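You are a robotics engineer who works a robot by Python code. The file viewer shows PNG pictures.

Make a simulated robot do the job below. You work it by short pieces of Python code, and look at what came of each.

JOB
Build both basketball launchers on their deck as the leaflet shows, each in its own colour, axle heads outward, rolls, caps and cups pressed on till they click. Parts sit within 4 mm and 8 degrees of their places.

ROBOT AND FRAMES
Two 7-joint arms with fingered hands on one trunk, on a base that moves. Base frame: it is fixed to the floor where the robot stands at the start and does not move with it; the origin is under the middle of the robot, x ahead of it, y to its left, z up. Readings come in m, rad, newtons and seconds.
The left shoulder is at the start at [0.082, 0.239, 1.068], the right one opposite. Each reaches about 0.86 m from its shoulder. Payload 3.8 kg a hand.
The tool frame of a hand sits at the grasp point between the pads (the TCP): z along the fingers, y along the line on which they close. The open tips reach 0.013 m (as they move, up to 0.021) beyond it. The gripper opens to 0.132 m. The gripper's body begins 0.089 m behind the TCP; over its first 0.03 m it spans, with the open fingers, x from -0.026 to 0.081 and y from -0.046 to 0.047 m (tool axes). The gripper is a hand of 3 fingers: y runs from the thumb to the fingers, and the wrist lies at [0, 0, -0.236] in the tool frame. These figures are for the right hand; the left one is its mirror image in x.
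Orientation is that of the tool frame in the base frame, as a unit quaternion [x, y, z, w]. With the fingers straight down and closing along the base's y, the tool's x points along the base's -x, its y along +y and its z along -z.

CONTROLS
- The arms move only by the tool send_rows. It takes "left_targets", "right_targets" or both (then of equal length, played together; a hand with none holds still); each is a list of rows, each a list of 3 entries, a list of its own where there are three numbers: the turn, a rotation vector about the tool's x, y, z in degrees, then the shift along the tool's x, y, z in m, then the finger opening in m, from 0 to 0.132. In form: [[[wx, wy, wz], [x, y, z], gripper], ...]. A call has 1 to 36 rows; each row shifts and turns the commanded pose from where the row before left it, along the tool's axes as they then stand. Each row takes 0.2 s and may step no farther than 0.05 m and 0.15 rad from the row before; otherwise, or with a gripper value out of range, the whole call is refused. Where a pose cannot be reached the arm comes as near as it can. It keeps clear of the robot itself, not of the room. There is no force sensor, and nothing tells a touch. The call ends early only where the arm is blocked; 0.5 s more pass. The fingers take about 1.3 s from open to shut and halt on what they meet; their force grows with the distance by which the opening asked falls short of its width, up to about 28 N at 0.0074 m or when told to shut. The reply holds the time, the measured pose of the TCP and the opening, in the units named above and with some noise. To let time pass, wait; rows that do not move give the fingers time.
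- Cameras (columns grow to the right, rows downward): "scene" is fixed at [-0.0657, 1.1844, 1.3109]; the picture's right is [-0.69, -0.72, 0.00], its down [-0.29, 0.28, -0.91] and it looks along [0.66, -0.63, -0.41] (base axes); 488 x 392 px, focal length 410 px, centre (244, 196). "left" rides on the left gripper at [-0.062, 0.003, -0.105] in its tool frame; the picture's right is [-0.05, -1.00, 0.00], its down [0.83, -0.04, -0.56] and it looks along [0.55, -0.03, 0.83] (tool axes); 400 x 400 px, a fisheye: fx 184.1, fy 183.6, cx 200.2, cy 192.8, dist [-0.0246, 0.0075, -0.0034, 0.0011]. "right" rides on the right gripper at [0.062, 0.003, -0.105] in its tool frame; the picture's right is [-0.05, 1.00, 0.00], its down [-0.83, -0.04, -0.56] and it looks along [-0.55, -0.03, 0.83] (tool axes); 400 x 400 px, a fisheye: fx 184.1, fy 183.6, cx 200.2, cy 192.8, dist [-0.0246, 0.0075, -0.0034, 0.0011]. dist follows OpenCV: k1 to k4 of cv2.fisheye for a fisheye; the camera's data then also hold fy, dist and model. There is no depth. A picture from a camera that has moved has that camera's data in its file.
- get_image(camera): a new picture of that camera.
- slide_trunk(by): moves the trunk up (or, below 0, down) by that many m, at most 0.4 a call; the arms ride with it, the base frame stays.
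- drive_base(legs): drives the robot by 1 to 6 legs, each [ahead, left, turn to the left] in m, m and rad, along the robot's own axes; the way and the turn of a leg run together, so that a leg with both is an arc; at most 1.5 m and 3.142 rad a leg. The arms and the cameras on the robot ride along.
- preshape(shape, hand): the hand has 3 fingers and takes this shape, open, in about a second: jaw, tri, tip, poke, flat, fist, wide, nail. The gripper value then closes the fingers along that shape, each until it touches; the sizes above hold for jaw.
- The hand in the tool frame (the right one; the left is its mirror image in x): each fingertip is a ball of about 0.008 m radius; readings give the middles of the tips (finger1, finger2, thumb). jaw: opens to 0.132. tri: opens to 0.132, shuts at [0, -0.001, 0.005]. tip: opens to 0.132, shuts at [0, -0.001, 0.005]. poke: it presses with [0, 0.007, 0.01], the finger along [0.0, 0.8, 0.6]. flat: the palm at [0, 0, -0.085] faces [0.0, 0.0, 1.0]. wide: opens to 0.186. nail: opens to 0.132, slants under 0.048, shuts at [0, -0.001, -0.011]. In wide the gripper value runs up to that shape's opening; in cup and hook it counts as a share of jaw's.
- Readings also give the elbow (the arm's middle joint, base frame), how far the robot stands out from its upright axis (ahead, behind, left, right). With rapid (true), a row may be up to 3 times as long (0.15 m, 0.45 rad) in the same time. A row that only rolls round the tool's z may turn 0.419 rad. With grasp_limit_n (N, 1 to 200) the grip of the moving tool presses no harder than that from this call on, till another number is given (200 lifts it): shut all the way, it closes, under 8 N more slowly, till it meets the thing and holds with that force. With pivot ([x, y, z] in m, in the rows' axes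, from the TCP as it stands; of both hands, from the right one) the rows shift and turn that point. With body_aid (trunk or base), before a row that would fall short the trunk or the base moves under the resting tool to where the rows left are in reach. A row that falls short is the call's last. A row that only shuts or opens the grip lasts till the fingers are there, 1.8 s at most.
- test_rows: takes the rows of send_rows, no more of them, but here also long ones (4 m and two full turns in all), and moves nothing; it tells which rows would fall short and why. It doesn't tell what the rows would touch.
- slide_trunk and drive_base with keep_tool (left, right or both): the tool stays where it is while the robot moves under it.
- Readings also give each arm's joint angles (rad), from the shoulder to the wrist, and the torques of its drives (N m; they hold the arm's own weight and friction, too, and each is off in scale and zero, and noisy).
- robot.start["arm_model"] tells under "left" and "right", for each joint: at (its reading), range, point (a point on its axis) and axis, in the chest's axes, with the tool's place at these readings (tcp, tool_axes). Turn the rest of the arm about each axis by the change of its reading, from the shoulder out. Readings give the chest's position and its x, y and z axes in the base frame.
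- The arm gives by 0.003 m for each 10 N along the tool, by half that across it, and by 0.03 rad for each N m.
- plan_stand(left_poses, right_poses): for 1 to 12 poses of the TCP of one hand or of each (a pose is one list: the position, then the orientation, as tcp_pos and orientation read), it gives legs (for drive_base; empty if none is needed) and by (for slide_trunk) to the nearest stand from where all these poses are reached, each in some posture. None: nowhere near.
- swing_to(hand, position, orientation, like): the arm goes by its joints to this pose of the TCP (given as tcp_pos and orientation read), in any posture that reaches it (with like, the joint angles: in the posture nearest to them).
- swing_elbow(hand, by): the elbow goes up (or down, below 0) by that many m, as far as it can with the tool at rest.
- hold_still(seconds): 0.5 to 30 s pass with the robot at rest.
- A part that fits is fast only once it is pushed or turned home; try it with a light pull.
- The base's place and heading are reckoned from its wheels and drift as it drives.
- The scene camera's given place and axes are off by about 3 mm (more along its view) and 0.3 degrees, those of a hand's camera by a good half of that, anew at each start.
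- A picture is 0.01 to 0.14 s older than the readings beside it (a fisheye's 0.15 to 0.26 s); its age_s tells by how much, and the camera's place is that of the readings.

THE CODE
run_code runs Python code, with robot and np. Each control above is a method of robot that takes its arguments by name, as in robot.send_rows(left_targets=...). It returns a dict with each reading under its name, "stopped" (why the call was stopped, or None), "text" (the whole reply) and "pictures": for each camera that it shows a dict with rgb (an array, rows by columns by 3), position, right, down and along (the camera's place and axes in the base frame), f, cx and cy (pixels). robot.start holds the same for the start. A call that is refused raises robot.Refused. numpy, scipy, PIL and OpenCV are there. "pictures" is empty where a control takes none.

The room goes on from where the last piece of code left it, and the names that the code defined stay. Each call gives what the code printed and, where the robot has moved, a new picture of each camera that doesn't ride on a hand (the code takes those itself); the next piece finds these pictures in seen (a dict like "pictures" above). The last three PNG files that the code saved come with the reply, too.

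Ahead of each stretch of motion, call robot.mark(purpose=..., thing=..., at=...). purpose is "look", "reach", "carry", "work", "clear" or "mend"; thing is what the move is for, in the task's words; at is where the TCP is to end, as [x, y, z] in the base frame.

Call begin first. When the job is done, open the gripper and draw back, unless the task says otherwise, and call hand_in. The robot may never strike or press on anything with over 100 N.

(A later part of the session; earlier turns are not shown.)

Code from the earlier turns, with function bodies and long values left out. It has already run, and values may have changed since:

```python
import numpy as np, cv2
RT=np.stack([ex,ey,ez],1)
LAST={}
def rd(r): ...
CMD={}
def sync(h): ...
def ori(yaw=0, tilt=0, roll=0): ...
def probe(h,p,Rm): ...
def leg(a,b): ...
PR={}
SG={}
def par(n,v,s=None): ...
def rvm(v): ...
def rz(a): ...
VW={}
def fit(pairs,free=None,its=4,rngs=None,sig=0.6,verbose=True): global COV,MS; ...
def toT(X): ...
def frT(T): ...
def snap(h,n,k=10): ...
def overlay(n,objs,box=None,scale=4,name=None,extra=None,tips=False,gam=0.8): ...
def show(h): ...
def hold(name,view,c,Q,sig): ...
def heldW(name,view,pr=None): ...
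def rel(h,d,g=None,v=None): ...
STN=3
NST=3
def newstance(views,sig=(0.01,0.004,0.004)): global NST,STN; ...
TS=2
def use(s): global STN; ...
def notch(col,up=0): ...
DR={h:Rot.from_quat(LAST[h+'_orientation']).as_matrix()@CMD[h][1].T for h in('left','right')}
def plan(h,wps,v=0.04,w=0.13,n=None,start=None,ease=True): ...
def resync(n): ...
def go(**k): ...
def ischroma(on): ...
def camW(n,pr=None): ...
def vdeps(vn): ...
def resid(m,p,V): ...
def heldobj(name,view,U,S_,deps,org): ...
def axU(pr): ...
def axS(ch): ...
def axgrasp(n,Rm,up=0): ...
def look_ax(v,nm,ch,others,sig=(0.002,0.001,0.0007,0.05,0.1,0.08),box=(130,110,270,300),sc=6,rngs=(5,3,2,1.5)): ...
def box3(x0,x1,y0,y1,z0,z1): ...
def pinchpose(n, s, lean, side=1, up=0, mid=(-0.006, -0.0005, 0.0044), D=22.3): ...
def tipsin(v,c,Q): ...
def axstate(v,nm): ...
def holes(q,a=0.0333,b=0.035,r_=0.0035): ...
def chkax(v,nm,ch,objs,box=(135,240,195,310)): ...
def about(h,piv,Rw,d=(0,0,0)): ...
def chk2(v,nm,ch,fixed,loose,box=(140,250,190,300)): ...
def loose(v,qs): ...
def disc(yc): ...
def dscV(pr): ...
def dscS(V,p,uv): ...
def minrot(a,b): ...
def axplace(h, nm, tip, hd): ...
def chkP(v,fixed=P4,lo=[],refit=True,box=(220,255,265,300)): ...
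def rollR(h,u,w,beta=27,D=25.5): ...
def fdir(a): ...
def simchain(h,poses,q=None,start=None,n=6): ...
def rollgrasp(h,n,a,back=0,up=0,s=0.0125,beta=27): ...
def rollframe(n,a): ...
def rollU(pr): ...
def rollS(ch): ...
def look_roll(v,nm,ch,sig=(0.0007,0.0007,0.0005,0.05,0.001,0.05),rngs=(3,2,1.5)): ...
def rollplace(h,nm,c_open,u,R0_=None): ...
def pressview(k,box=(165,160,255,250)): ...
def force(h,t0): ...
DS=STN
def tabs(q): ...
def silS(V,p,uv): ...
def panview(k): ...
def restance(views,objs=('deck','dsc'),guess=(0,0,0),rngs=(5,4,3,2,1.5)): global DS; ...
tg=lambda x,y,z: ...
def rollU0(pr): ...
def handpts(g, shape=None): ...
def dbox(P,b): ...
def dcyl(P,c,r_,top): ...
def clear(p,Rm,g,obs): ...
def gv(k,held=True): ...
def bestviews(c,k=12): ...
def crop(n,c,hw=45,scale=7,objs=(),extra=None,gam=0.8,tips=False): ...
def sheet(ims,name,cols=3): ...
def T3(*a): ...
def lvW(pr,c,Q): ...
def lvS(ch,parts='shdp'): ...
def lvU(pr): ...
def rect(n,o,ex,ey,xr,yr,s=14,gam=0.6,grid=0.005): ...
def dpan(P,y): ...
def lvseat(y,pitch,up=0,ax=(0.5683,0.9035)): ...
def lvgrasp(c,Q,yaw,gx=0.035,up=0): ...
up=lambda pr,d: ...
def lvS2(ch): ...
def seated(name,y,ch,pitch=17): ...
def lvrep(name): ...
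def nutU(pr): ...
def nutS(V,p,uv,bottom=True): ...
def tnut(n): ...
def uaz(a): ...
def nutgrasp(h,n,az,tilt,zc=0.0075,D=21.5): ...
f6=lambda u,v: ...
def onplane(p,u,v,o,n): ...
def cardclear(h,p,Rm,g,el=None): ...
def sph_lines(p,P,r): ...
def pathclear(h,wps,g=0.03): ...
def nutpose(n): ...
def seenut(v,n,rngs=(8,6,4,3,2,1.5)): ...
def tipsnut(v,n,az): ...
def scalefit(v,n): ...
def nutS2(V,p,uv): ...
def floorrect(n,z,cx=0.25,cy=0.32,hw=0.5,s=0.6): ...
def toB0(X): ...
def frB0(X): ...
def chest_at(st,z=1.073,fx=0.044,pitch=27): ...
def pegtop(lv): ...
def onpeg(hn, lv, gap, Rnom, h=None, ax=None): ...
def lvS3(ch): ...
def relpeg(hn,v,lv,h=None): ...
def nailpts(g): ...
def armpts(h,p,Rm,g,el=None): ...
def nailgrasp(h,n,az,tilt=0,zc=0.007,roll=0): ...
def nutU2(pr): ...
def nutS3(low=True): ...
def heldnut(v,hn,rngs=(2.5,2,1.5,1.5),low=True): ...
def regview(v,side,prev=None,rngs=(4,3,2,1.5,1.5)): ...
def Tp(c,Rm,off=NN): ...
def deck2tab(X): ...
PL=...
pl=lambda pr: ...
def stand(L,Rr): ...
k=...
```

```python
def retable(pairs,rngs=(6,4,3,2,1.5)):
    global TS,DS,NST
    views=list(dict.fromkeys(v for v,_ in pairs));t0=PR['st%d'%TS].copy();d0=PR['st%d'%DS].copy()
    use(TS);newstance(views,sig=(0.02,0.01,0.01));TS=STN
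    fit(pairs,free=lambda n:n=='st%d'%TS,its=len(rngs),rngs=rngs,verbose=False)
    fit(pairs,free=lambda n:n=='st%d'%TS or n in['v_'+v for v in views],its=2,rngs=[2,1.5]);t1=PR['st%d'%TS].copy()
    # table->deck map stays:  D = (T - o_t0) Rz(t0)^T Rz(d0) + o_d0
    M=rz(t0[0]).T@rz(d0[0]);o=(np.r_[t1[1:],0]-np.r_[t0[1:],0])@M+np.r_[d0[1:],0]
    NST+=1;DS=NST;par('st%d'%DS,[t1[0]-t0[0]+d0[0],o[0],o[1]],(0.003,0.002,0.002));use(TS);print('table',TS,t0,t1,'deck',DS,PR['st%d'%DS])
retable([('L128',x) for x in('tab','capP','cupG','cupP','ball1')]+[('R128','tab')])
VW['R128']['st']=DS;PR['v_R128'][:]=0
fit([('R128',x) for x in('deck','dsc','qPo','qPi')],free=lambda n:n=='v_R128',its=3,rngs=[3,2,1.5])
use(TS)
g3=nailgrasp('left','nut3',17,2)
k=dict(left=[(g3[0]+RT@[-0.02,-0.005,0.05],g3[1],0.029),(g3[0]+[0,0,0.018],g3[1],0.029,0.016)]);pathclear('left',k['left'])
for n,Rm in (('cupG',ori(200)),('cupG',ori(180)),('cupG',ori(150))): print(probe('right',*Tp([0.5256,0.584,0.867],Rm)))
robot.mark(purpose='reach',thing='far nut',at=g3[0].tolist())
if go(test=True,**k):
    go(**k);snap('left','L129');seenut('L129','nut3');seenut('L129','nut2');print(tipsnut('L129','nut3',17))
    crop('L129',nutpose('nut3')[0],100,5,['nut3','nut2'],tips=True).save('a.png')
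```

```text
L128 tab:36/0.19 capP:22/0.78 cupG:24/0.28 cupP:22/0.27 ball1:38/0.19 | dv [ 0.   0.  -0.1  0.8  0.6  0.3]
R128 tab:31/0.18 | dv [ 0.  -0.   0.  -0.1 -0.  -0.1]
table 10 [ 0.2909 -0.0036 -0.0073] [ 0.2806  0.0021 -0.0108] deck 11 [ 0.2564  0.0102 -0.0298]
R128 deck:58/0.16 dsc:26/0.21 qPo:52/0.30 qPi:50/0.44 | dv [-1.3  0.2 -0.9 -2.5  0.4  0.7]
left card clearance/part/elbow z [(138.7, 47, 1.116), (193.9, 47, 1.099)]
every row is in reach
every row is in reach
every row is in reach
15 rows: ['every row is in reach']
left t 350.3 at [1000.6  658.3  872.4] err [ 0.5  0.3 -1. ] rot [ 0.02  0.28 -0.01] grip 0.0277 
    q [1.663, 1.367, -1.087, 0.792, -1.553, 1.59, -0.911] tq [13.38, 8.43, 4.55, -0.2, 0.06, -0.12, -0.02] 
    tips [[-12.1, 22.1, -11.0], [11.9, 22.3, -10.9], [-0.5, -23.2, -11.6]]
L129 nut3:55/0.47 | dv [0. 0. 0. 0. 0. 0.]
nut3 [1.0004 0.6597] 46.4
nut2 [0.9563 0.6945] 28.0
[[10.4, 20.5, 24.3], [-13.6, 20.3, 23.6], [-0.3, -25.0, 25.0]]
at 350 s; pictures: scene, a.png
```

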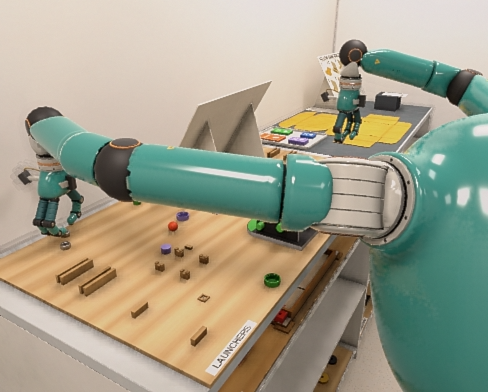

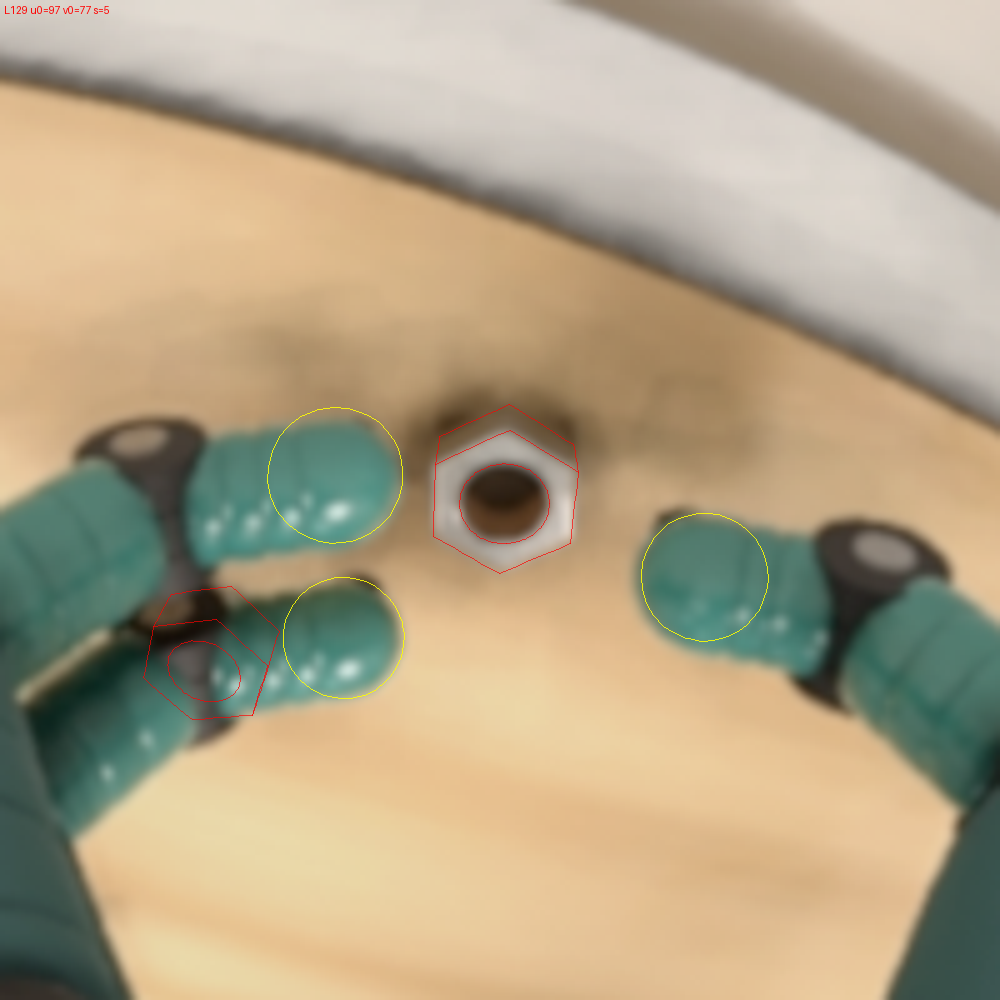

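```python
resync('L129')
g3=nailgrasp('left','nut3',17,1.5,0.0062)
tq0={'left':np.array(LAST['left_joint torques'])}
go(left=[(g3[0]+[0,0,0.008],g3[1],None,0.006),(g3[0],g3[1],None,0.004)]);snap('left','L130');force('left',tq0['left'])
seenut('L130','nut3',(3,2,1.5));T=np.array(tipsnut('L130','nut3',17));print(T)
if T[:,2].max()<10 and abs(T[:,0].mean())<2.5:
    go(grip={'left':0.0},grasp_limit_n=5,rest=1);snap('left','L131',3)
    hold('hnL','L131',*nutpose('nut3'),[0.0015,0.002,0.001,0.1,0.1,0.15])
    robot.mark(purpose='carry',thing='nut',at=(CMD['left'][0]+[0,0,0.03]).tolist())
    go(left=[rel('left',[-0.001,0,0.024],v=0.008)]);snap('left','L132')
    a=heldnut('L132','hnL',(3,2.5,2,1.5,1.5))
    sheet([crop('L131',nutpose('nut3')[0],45,8,['nut3'],tips=True,gam=0.7),crop('L132',heldW('hnL','L132')[0],45,8,[a],gam=0.7)],'a.png',2)
```

```text
resync left [1000.1  657.6  872.9] d [-0.1 -0.4 -0.5] [-0.02  0.29  0.03]
left t 352.2 at [1002.3  658.9  855.5] err [1.  1.2 0.9] rot [ 0.   -0.45  0.16] grip 0.0281 
    q [1.632, 1.354, -1.087, 0.785, -1.548, 1.557, -0.934] tq [13.67, 7.77, 4.3, -0.44, 0.03, -0.03, 0.03] 
    tips [[-12.1, 22.1, -11.0], [11.9, 22.3, -10.9], [-0.5, -23.2, -11.6]]
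left F [-0.2 -0.  -0.3] Jy [-0.3   0.57 -0.22 -0.29 -0.22  0.08  0.  ] res [ 0.47 -0.54 -0.16 -0.27 -0.06  0.04  0.05]
L130 nut3:61/0.35 | dv [0. 0. 0. 0. 0. 0.]
nut3 [1.0007 0.6597] 47.0
[[ 12.1  20.7   7.1]
 [-11.9  21.    6.3]
 [  0.2 -24.5   7.8]]
left t 353.9 at [1002.3  658.9  855.3] err [1.  1.2 0.7] rot [ 0.   -0.45  0.16] grip 0.0124 
    q [1.632, 1.354, -1.087, 0.785, -1.548, 1.557, -0.932] tq [13.55, 8.34, 4.54, -0.46, 0.05, -0.1, 0.01] 
    tips [[-12.6, 11.7, -11.8], [12.1, 13.1, -11.4], [-0.6, -15.8, -13.0]]
left t 355.5 at [1001.5  658.2  878.5] err [ 1.2  0.5 -0.1] rot [ 0.   -0.45  0.16] grip 0.0118 
    q [1.677, 1.363, -1.086, 0.782, -1.56, 1.602, -0.932] tq [13.66, 7.35, 4.44, -0.42, 0.06, -0.03, 0.02] 
    tips [[-12.6, 11.7, -11.8], [12.1, 13.1, -11.4], [-0.6, -15.8, -13.0]]
L132 hnL@L132:61/0.21 | dv [0. 0. 0. 0. 0. 0.]
hnL [  0.1   0.6 -13.1] axis in tool [-2.2  2. ] [ 0.5  0.1  0.7 33.4 22.  36.5] [[5.7, 15.9, -0.5], [-16.5, 5.2, -1.7], [8.6, -14.0, -0.6]]
at 356 s; pictures: scene, a.png
```

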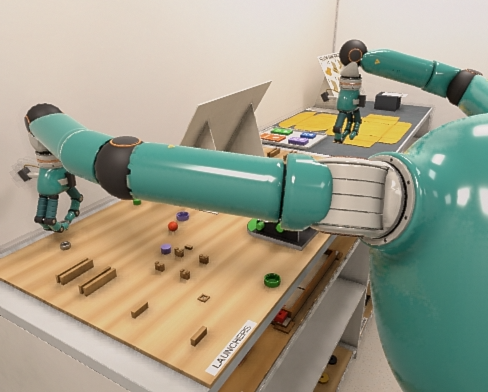

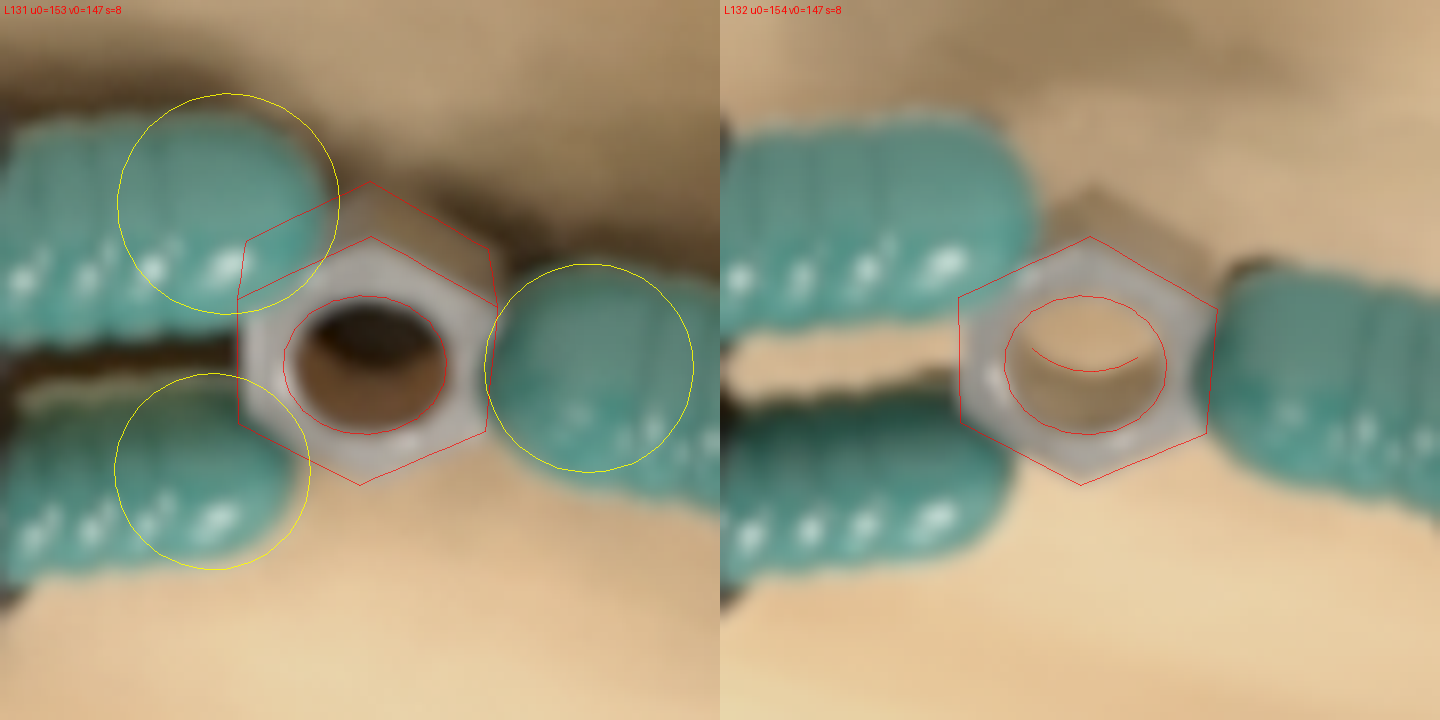

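```python
resync('L132')
use(TS);wa=[(frT(np.array([0.86,0.61,0.93])),ori(10,1),None),(frT(np.array([0.68,0.47,0.965])),ori(3,-3),None)]
use(DS)
h1=onpeg('hnL','slP',0.008,ori(0,-13));h0=onpeg('hnL','slP',0.028,ori(0,-13))
robot.mark(purpose='carry',thing='nut',at=h1[0].tolist())
k=dict(left=wa+[(h0[0]+RT@[0,0.01,0],h0[1],None),(h1[0],h1[1],None,0.012)])
use(TS);pathclear('left',k['left']);use(DS)
if go(test=True,**k):
    go(**k);snap('left','L133');regview('L133','P')
    a=heldnut('L133','hnL',low=False);relpeg('hnL','L133','slP')
    SG['slP'][0][:]=PR['slP'];fit([('L133','slPn')],free=lambda n:n=='slP',its=3,rngs=[2,1.5,1.5]);lvrep('slP');relpeg('hnL','L133','slP')
    overlay('L133',[a,'slP','deck','dsc','qPo','qPi'],(110,90,290,270),7,'a.png',gam=0.7)
```

```text
resync left [1001.3  657.6  879. ] d [ 1.  -0.1  0.4] [-0.07 -0.42  0.17]
left card clearance/part/elbow z [(137.2, 47, 1.102), (87.0, 62, 1.142), (66.5, 74, 1.119), (72.0, 75, 1.11)]
23 rows: ['every row is in reach']
left t 360.2 at [616.7 183.7 933.1] err [-1.1 -0.4  0.7] rot [0.07 0.07 0.19] grip 0.012 
    q [2.054, 0.583, -1.15, 1.335, -1.302, 1.758, 0.178] tq [18.18, 3.62, 6.15, -0.48, 0.21, -0.05, -0.04] 
    tips [[-11.5, 12.5, -12.1], [11.5, 12.1, -12.0], [-0.5, -17.0, -11.6]]
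L133 deck:101/0.25 dsc:68/0.46 qPo:53/0.19 qPi:27/0.14 | dv [-0.9 -1.4 -0.1  1.7  1.2 -4.7]
L133 hnL@L133:47/0.37 | dv [-0.9 -1.4 -0.1  1.7  1.2 -4.7]
hnL [ -0.5  -0.1 -13.6] axis in tool [-1.  -1.7] [ 0.5  0.1  0.8 44.3 30.5 40.7] [[4.3, 16.1, -1.7], [-16.1, 5.6, -2.2], [7.6, -15.2, -1.5]]
underside from peg top [-2.4 -0.6  8.7] tilt [-1.1 -3.8]
L133 slPn:61/0.17 | dv [-0.9 -1.4 -0.1  1.7  1.2 -4.7]
slP axle pt [0.5689 0.185  0.9025] angles [ 0.8 15.1 -0.2] peg top [0.6157 0.1845 0.9284] dish [0.5266 0.185  0.9217]
underside from peg top [-2.  -0.7  8.8] tilt [-1.1 -3.8]
at 360 s; pictures: scene, a.png
```

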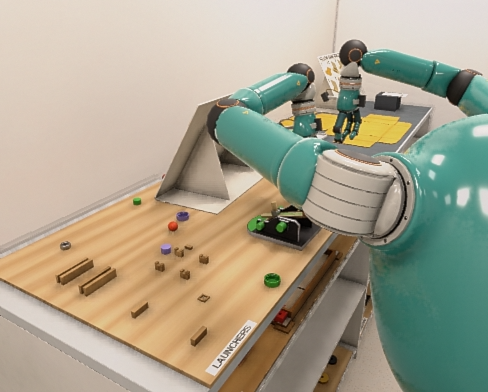

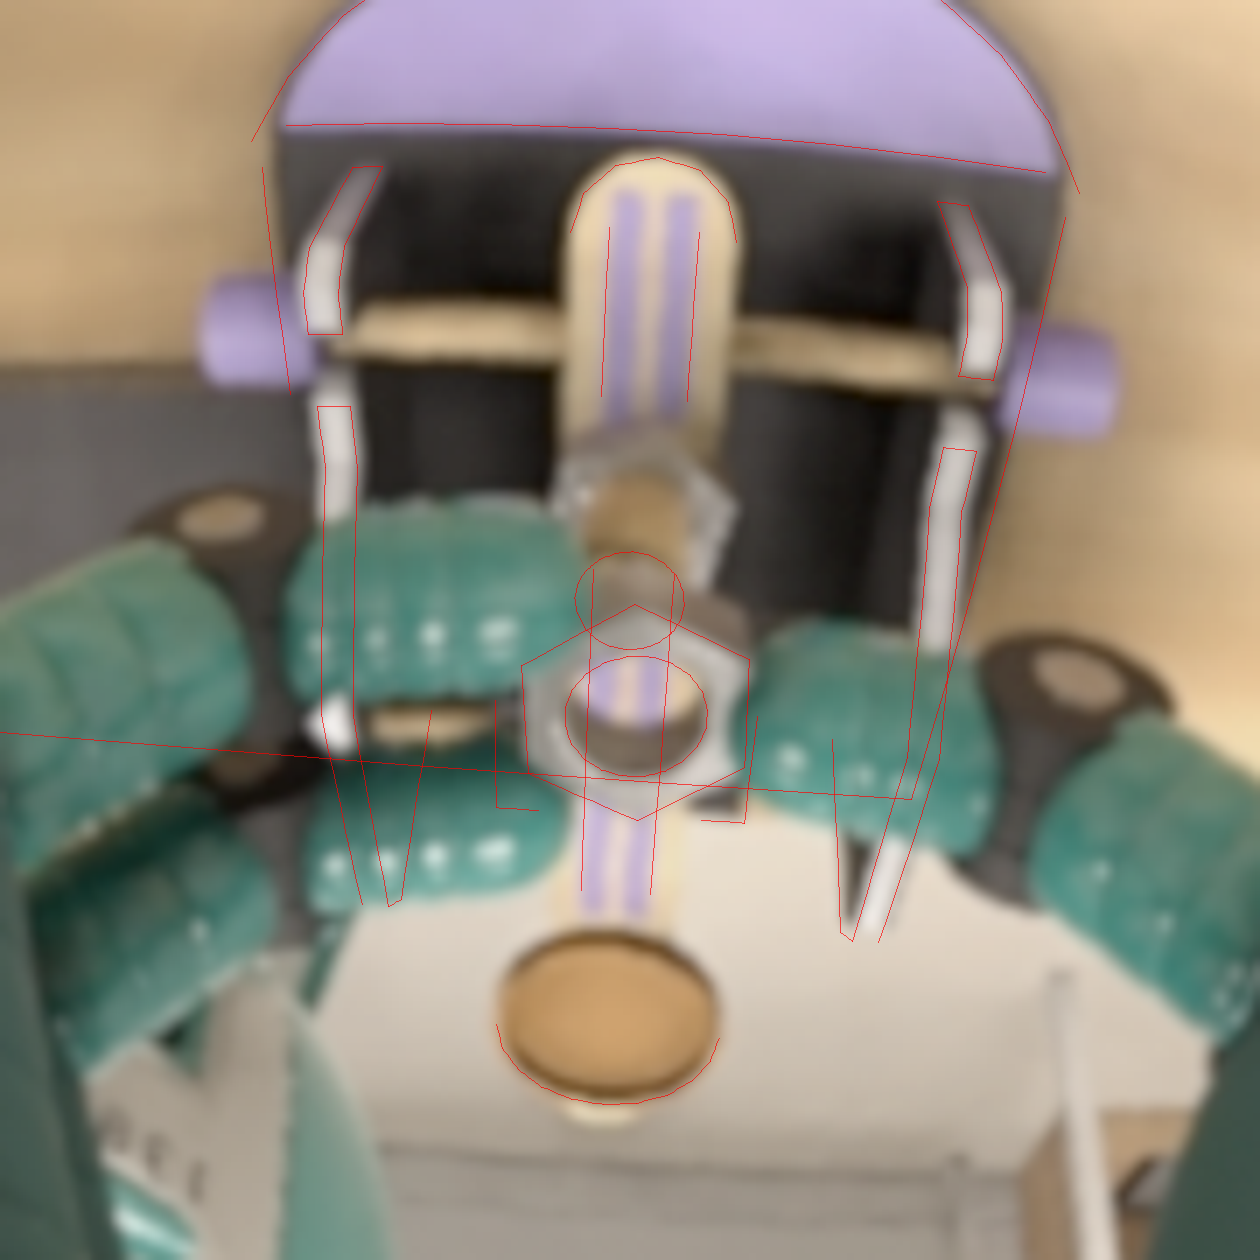

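```python
a=heldnut('L133','hnL',low=True);relpeg('hnL','L133','slP')
im0=crop('L133',heldW('hnL','L133')[0],30,10,[a],gam=0.7)
resync('L133')
tq0={'left':np.array(LAST['left_joint torques'])}
Rn=CMD['left'][1];w1=onpeg('hnL','slP',0.003,Rn);w2=onpeg('hnL','slP',-0.004,Rn)
go(left=[(w1[0],w1[1],None,0.003),(w2[0],w2[1],None,0.002)]);snap('left','L134');force('left',tq0['left'])
regview('L134','P','L133',(2,1.5,1.5));a=heldnut('L134','hnL',low=False);relpeg('hnL','L134','slP')
sheet([im0,crop('L134',heldW('hnL','L134')[0],50,6,[a,'slP'],gam=0.7)],'a.png',2)
```

```text
L133 hnL@L133:53/0.26 | dv [-0.9 -1.4 -0.1  1.7  1.2 -4.7]
hnL [ -0.3  -0.1 -13.4] axis in tool [-2.9 -0.1] [ 0.5  0.1  0.8 34.2 22.7 40.9] [[4.3, 16.3, -0.7], [-16.0, 5.6, -2.0], [7.9, -14.9, -1.8]]
underside from peg top [-2.5 -1.   8.6] tilt [ 0.8 -2.2]
resync left [614.8 183.7 933.3] d [-3.  -0.4  1. ] [ 0.13  0.14 -0.11]
left t 362.3 at [616.2 184.8 922.5] err [2.2 0.1 1.9] rot [-0.19 -0.1   0.3 ] grip 0.011 
    q [2.025, 0.611, -1.148, 1.403, -1.33, 1.705, 0.204] tq [18.46, 3.82, 6.02, -0.28, 0.17, -0.05, -0.03] 
    tips [[-11.7, 12.1, -11.4], [11.5, 12.1, -12.0], [-0.2, -15.9, -12.3]]
left F [0.2 0.  0.1] Jy [-0.16  0.19 -0.16  0.07  0.05  0.23  0.  ] res [ 0.22  0.11 -0.16  0.24 -0.01 -0.01  0.01]
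L134 deck:101/0.28 dsc:67/0.45 qPo:55/0.31 qPi:28/0.43 | dv [-1.7 -1.6 -1.   2.3  1.2 -3.6]
L134 hnL@L134:51/0.30 | dv [-1.7 -1.6 -1.   2.3  1.2 -3.6]
hnL [ -0.7   0.3 -13.5] axis in tool [-2.5  1.9] [ 0.5  0.1  0.8 42.1 32.1 39.6] [[3.8, 15.8, -1.2], [-16.4, 4.4, -1.6], [7.5, -14.3, -1.7]]
underside from peg top [ 0.8  0.2 -2.5] tilt [-0.3  2. ]
at 362 s; pictures: scene, a.png
```

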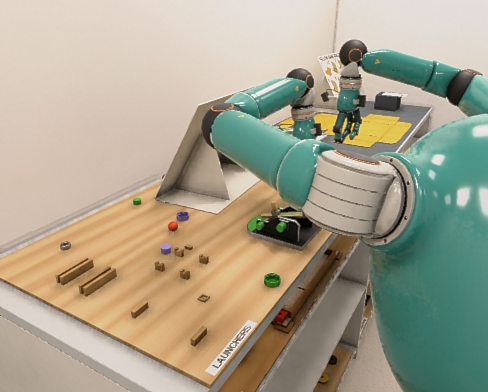

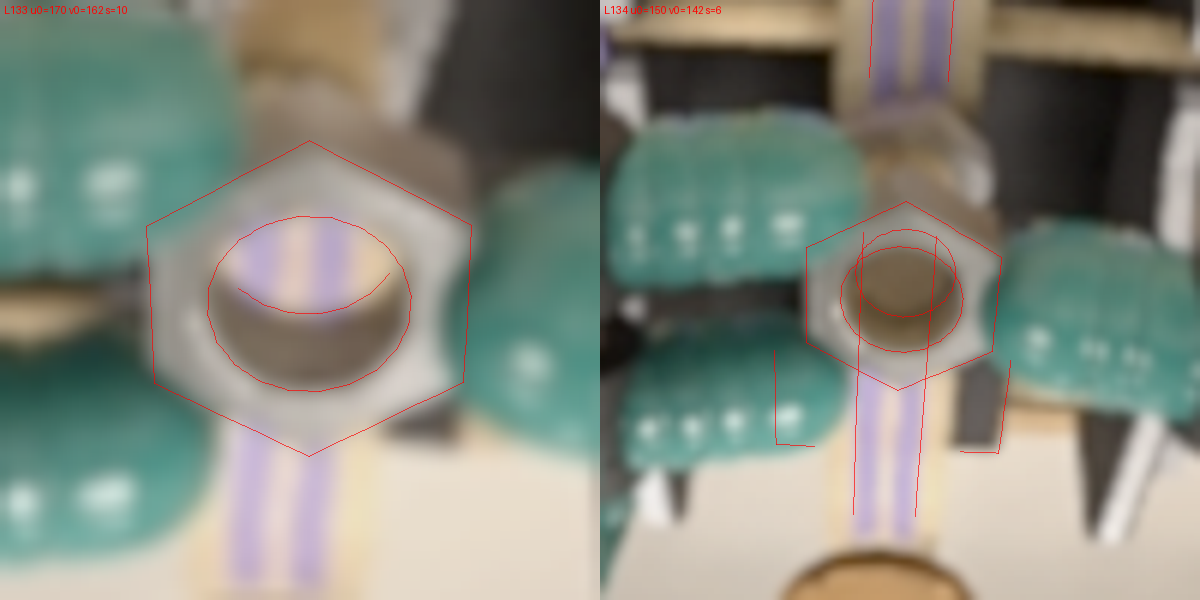

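```python
resync('L134')
Rn=CMD['left'][1];ax=pegtop('slP')[1][:,2];ex_=pegtop('slP')[1][:,0]
go(left=[rel('left',-ax*0.0125-ex_*0.0005,v=0.004)],rest=2,quiet=True);F=force('left',tq0['left']);snap('left','L135',4)
ims=[crop('L135',heldW('hnL','L135')[0],50,6,[],gam=0.7)]
if np.linalg.norm(F)<3:
    robot.mark(purpose='clear',thing='nut',at=(CMD['left'][0]+[0.01,0,0.04]).tolist())
    go(grip={'left':0.024},rest=1,quiet=True)
    go(left=[rel('left',ax*0.036,0.029,0.012)]);snap('left','L136');regview('L136','P','L134',(3,2,1.5))
    ims.append(crop('L136',pegtop('slP')[0],50,6,['slPn'],gam=0.7))
sheet(ims,'a.png',2)
```

```text
resync left [614.7 184.8 921.9] d [0.7 0.1 1.3] [ 0.02  0.04 -0.  ]
left F [0.1 0.  0.4] Jy [-0.16  0.19 -0.17  0.07  0.05  0.23  0.  ] res [-0.25  0.41  0.08  0.15  0.02 -0.03  0.01]
left t 366.7 at [621.2 184.1 945.7] err [ 0.8 -0.3  1. ] rot [-0.08  0.08  0.18] grip 0.0267 
    q [2.059, 0.611, -1.133, 1.361, -1.309, 1.744, 0.185] tq [18.34, 3.83, 5.98, 0.07, 0.17, -0.09, 0.04] 
    tips [[-11.7, 21.8, -11.0], [12.3, 21.6, -10.5], [-0.6, -23.0, -12.3]]
L136 deck:105/0.29 dsc:66/0.37 qPo:46/0.22 qPi:27/0.21 | dv [-0.5 -2.1 -1.8  2.4 -0.3 -5.1]
at 367 s; pictures: scene, a.png
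```

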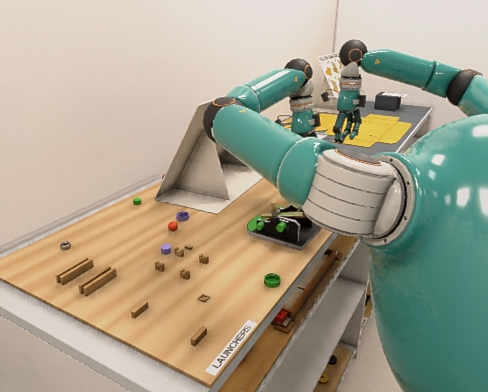

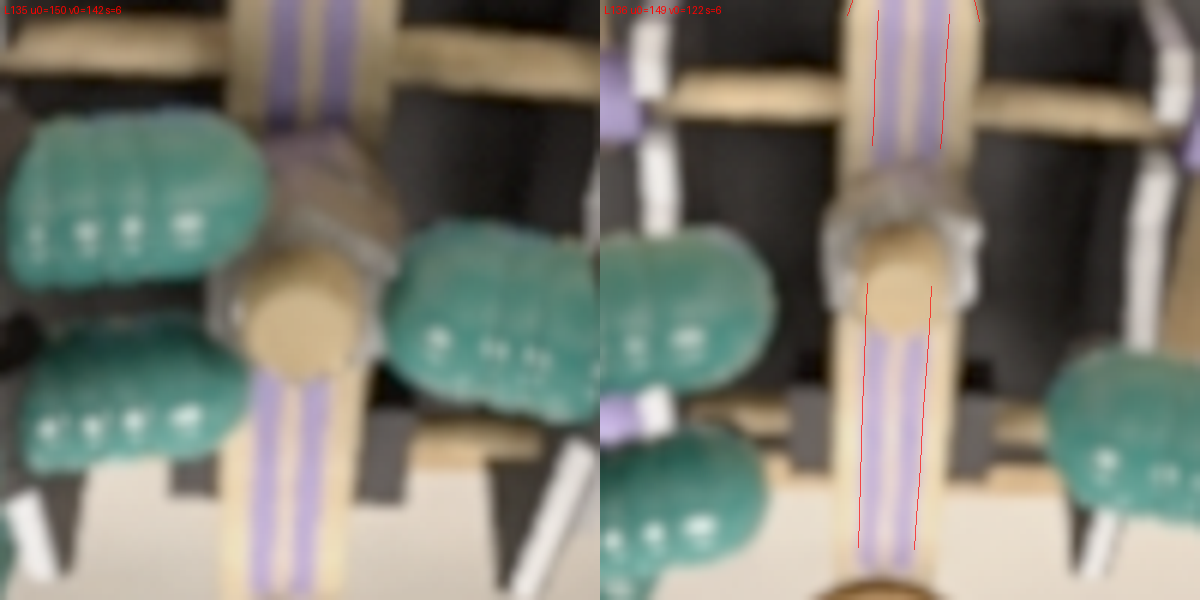

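```python
use(TS)
g2=nailgrasp('left','nut2',-2,0.5)
robot.mark(purpose='reach',thing='last nut',at=g2[0].tolist())
k=dict(left=[(frT(np.array([0.635,0.24,0.962])),ori(0,-10),None,0.03),(frT(np.array([0.68,0.47,0.965])),ori(0,-3),None),(g2[0]+RT@[-0.03,-0.02,0.052],g2[1],0.029),(g2[0]+[0,0,0.018],g2[1],0.029,0.016)]);pathclear('left',k['left'])
if go(test=True,**k):
    go(**k);snap('left','L137');seenut('L137','nut2');print(tipsnut('L137','nut2',-2))
    overlay('L137',['nut2','capG','capP'],None,3,'a.png',tips=True)
```

```text
left card clearance/part/elbow z [(68.1, 73, 1.117), (66.2, 61, 1.124), (88.9, 62, 1.127), (199.1, 47, 1.109)]
23 rows: ['every row is in reach']
left t 371.4 at [959.7 692.8 873.8] err [3.3 0.4 0.4] rot [0.06 0.14 0.15] grip 0.0267 
    q [1.559, 1.567, -1.103, 1.072, -1.433, 1.55, -1.173] tq [10.85, 9.51, 5.26, -0.8, 0.09, -0.12, 0.03] 
    tips [[-11.7, 21.8, -11.0], [12.3, 21.6, -10.5], [-0.6, -23.0, -12.3]]
L137 nut2:55/0.24 | dv [0. 0. 0. 0. 0. 0.]
nut2 [0.9557 0.6934] 29.8
[[15.3, 21.0, 24.8], [-8.7, 21.5, 24.2], [2.9, -23.5, 26.0]]
at 371 s; pictures: scene, a.png
```

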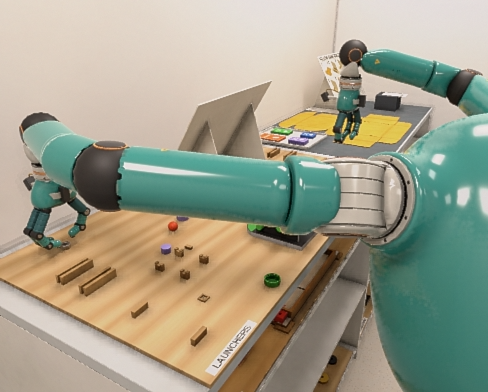

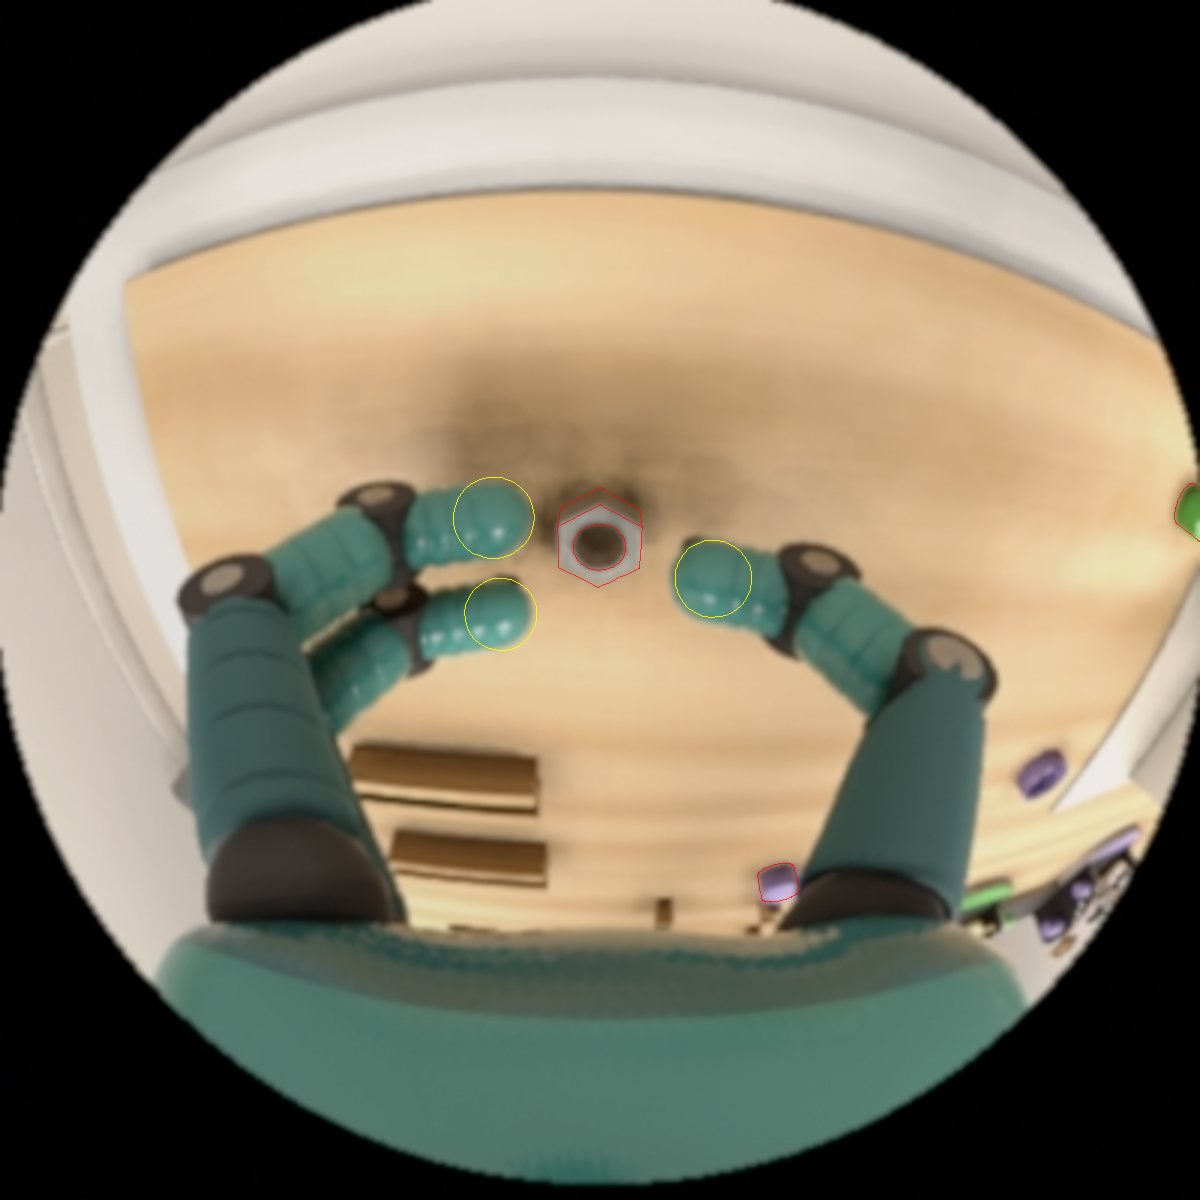

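```python
resync('L137')
g2=nailgrasp('left','nut2',-2,0.5,0.006)
tq0={'left':np.array(LAST['left_joint torques'])}
go(left=[(g2[0]+[0,0,0.008],g2[1],None,0.006),(g2[0],g2[1],None,0.004)]);snap('left','L138');force('left',tq0['left'])
seenut('L138','nut2',(3,2,1.5));T=np.array(tipsnut('L138','nut2',-2));print(T)
if T[:,2].max()<9.5 and abs(T[:,0].mean())<2.5:
    go(grip={'left':0.0},grasp_limit_n=5,rest=1);snap('left','L139',3)
    hold('hnL','L139',*nutpose('nut2'),[0.0015,0.002,0.001,0.1,0.1,0.15])
    robot.mark(purpose='carry',thing='last nut',at=(CMD['left'][0]+[0,0,0.03]).tolist())
    go(left=[rel('left',[-0.001,0,0.024],v=0.008)]);snap('left','L140')
    a=heldnut('L140','hnL',(3,2.5,2,1.5,1.5))
    sheet([crop('L139',nutpose('nut2')[0],45,8,['nut2'],tips=True,gam=0.7),crop('L140',heldW('hnL','L140')[0],45,8,[a],gam=0.7)],'a.png',2)
```

```text
resync left [958.8 693.  873.4] d [2.4 0.5 0. ] [-0.03  0.17  0.18]
left t 373.4 at [956.5 690.7 855. ] err [ 0.7 -0.8  0.6] rot [ 0.03 -0.08  0.07] grip 0.0288 
    q [1.522, 1.566, -1.108, 1.094, -1.426, 1.508, -1.131] tq [9.69, 7.04, 4.33, -0.71, 0.16, -0.39, 0.04] 
    tips [[-11.7, 21.8, -11.0], [10.9, 23.0, -10.8], [-0.6, -23.0, -12.3]]
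left F [ 1.1 -1.  -4.9] Jy [-0.29  0.52 -0.23 -0.28 -0.21  0.1   0.  ] res [ 0.3  -0.55  0.04 -0.27 -0.05  0.05  0.01]
L138 nut2:58/0.39 | dv [0. 0. 0. 0. 0. 0.]
nut2 [0.9555 0.6929] 29.9
[[ 11.8  19.7   7.1]
 [-10.8  20.9   6.7]
 [  0.6 -25.1   8.3]]
left t 374.3 at [957.8 690.2 857. ] err [ 2.  -1.3  2.6] rot [-0.1  -0.18  0.07] grip 0.0157 
    q [1.522, 1.566, -1.107, 1.094, -1.426, 1.506, -1.131] tq [9.04, 7.85, 4.05, -0.81, 0.06, -0.05, 0.01] 
    tips [[-11.9, 14.1, -10.8], [13.0, 14.2, -11.1], [-0.2, -16.4, -12.6]]
left t 375.9 at [955.7 691.6 877.7] err [ 0.9  0.2 -0.7] rot [ 0.03 -0.08  0.07] grip 0.012 
    q [1.557, 1.581, -1.093, 1.1, -1.433, 1.559, -1.129] tq [11.77, 9.14, 5.7, -1.17, 0.04, -0.03, -0.03] 
    tips [[-12.2, 13.5, -11.3], [11.0, 13.2, -11.1], [0.1, -16.4, -12.0]]
L140 hnL@L140:62/0.25 | dv [0. 0. 0. 0. 0. 0.]
hnL [  0.8   1.  -12.3] axis in tool [-1.7  2.4] [ 0.5  0.1  0.7 28.9 25.4 35.9] [[17.4, 4.6, -0.1], [-3.0, 15.6, -1.0], [-7.8, -15.6, -1.1]]
at 376 s; pictures: scene, a.png
```

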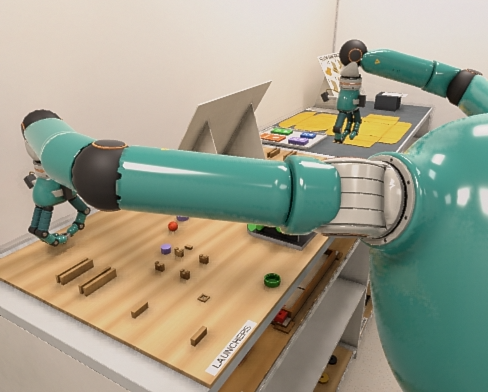

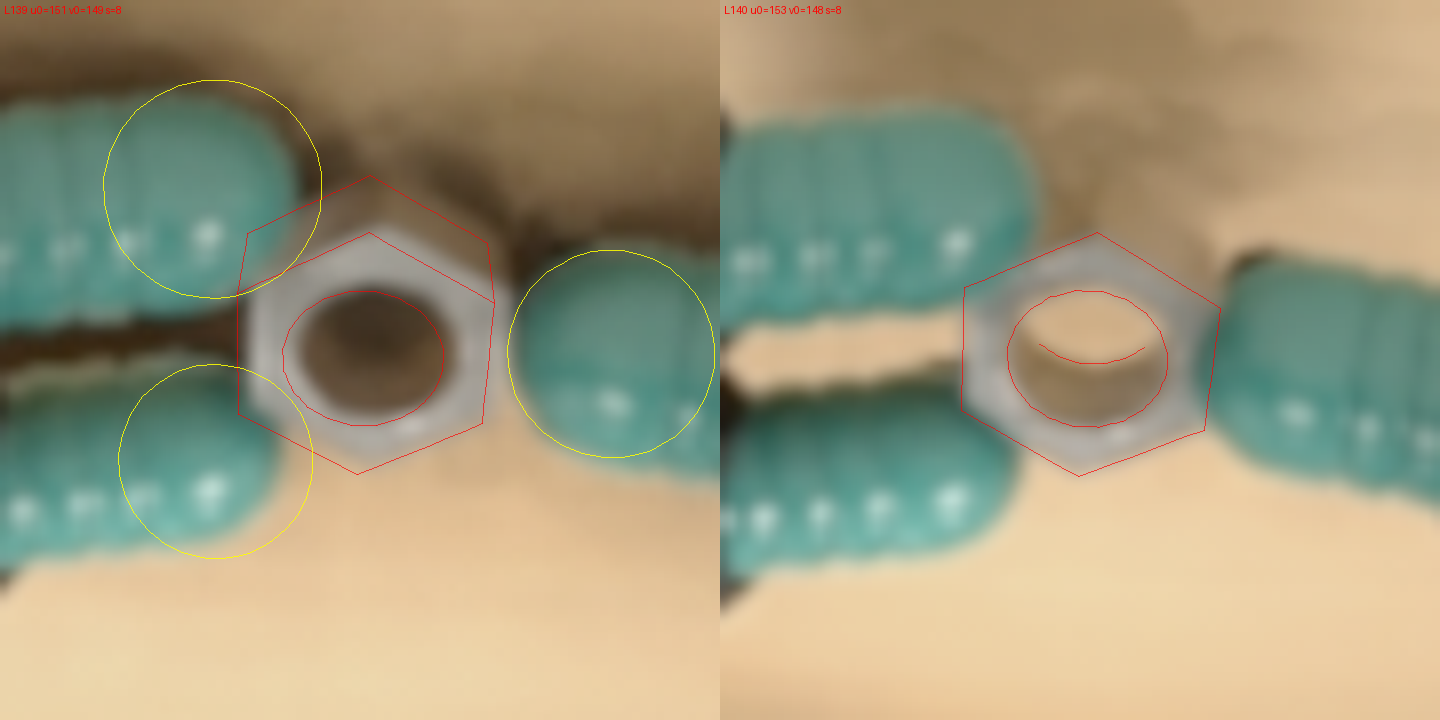

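```python
SG['hnL'][0][:3]=[0.0002,0.0006,-0.0132];a=heldnut('L140','hnL')
resync('L140')
use(TS);wa=[(frT(np.array([0.85,0.63,0.93])),ori(0,-1),None)]
use(DS)
h1=onpeg('hnL','slG',0.008,ori(0,-13));h0=onpeg('hnL','slG',0.028,ori(0,-13))
robot.mark(purpose='carry',thing='last nut',at=h1[0].tolist())
k=dict(left=wa+[(h0[0]+RT@[0.03,0.06,0.005],ori(0,-8),None),(h0[0],h0[1],None,0.03),(h1[0],h1[1],None,0.012)])
use(TS);pathclear('left',k['left']);use(DS)
if go(test=True,**k):
    go(**k);snap('left','L141');regview('L141','G')
    a=heldnut('L141','hnL',low=True);relpeg('hnL','L141','slG')
    par('slG',PR['slG'],[0.001,0.001,0.0004,0.01,0.008,0.02]);fit([('L141','slGn')],free=lambda n:n=='slG',its=3,rngs=[2,1.5,1.5]);lvrep('slG');relpeg('hnL','L141','slG')
    overlay('L141',[a,'slG','deck','dsc','qGo','qGi'],(110,90,290,270),6,'a.png',gam=0.7)
```

```text
L140 hnL@L140:62/0.23 | dv [0. 0. 0. 0. 0. 0.]
hnL [  0.5   1.  -12.8] axis in tool [-1.4  1.9] [ 0.5  0.1  0.7 29.5 25.7 36.3] [[17.1, 4.9, -0.7], [-3.3, 15.8, -1.5], [-8.0, -15.4, -1.4]]
resync left [955.2 692.2 878. ] d [ 0.4  0.8 -0.3] [0.   0.06 0.01]
left card clearance/part/elbow z [(159.0, 47, 1.118), (89.1, 62, 1.139), (88.1, 62, 1.125), (94.7, 65, 1.117)]
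18 rows: ['every row is in reach']
left t 379.6 at [616.5 394.4 932.1] err [-0.9 -1.5 -1.1] rot [-0.19  0.01 -0.44] grip 0.0119 
    q [1.836, 1.243, -1.019, 2.075, -1.141, 1.684, 0.234] tq [13.33, 4.38, 6.2, -0.93, 0.24, -0.09, -0.01] 
    tips [[-12.2, 13.5, -11.3], [11.0, 13.2, -11.1], [0.1, -16.4, -12.0]]
L141 deck:98/0.17 dsc:65/0.47 qGo:25/0.28 qGi:46/0.15 | dv [-1.2  0.5  0.5 -2.4 -0.2 -1.6]
L141 hnL@L141:57/0.29 | dv [-1.2  0.5  0.5 -2.4 -0.2 -1.6]
hnL [  0.4   0.7 -12.8] axis in tool [-1.   0.8] [ 0.5  0.1  0.8 31.6 26.1 41.2] [[17.3, 4.9, -1.1], [-3.0, 16.0, -1.7], [-8.1, -15.1, -1.0]]
underside from peg top [-1.5 -0.4  7.1] tilt [-0.4 -1. ]
L141 slGn:50/0.21 | dv [-1.2  0.5  0.5 -2.4 -0.2 -1.6]
slG axle pt [0.5687 0.3962 0.9033] angles [-0.7 15.3  0.1] peg top [0.6156 0.3965 0.929 ] dish [0.5264 0.3963 0.9227]
underside from peg top [-1.6 -0.5  7. ] tilt [-0.3 -1.1]
at 380 s; pictures: scene, a.png
```

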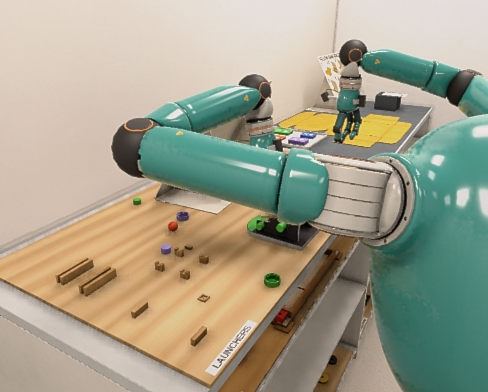

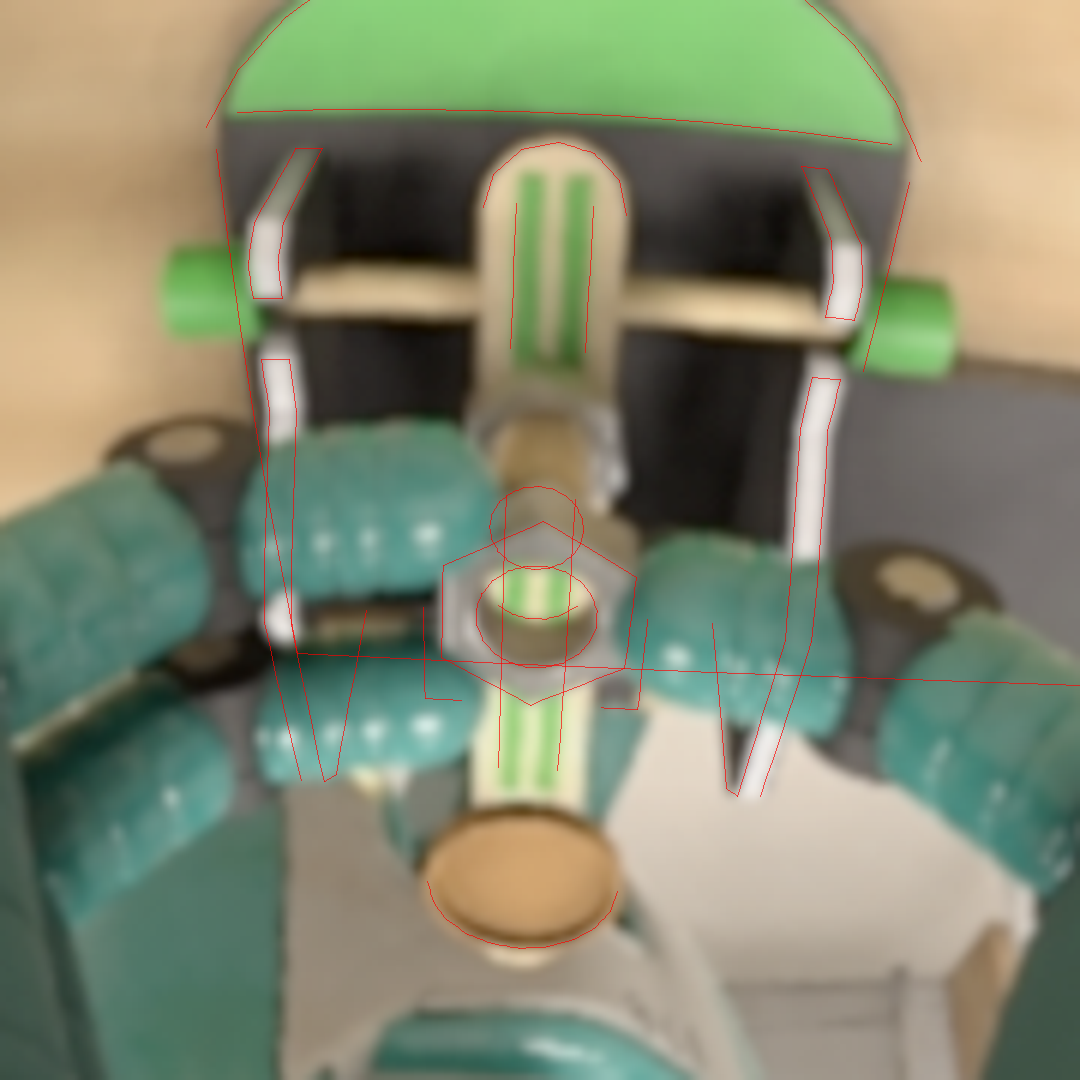

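```python
resync('L141')
tq0={'left':np.array(LAST['left_joint torques'])}
Q=pegtop('slG')[1];ax=Q[:,2];bias=RT@(-0.0004*Q[:,0])
Rn=CMD['left'][1];w1=onpeg('hnL','slG',0.003,Rn);w2=onpeg('hnL','slG',-0.004,Rn)
go(left=[(w1[0]+bias,w1[1],None,0.003),(w2[0]+bias,w2[1],None,0.002)]);snap('left','L142');force('left',tq0['left'])
regview('L142','G','L141',(2,1.5,1.5));a=heldnut('L142','hnL',low=False);relpeg('hnL','L142','slG')
crop('L142',heldW('hnL','L142')[0],50,7,[a,'slG'],gam=0.7).save('a.png')
```

```text
resync left [615.7 395.6 932.8] d [-1.8 -0.3 -0.4] [-0.33  0.04 -0.52]
left t 381.5 at [615.3 397.  921.6] err [ 1.4  1.1 -0.3] rot [ 0.45 -0.26  0.46] grip 0.0116 
    q [1.808, 1.255, -1.019, 2.098, -1.162, 1.653, 0.236] tq [13.06, 4.07, 5.67, -1.18, 0.22, -0.04, 0.05] 
    tips [[-11.6, 11.5, -10.9], [11.0, 13.2, -11.1], [0.1, -16.4, -12.0]]
left F [-0.1  0.1 -1.2] Jy [-0.16  0.21 -0.16  0.11  0.06  0.23  0.  ] res [ 0.14 -0.23 -0.17 -0.34  0.03  0.02  0.06]
L142 deck:93/0.16 dsc:66/0.57 qGo:27/0.30 qGi:51/0.18 | dv [-0.8 -0.6  0.5 -1.9  1.3 -4. ]
L142 hnL@L142:53/0.25 | dv [-0.8 -0.6  0.5 -1.9  1.3 -4. ]
hnL [  0.2   0.5 -13. ] axis in tool [-0.1 -1. ] [ 0.5  0.1  0.8 35.1 31.9 40.3] [[15.8, 3.2, -2.3], [-2.6, 16.5, -2.2], [-8.7, -14.5, -0.7]]
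underside from peg top [ 0.4  0.6 -3. ] tilt [-1.  -2.1]
at 382 s; pictures: scene, a.png
```

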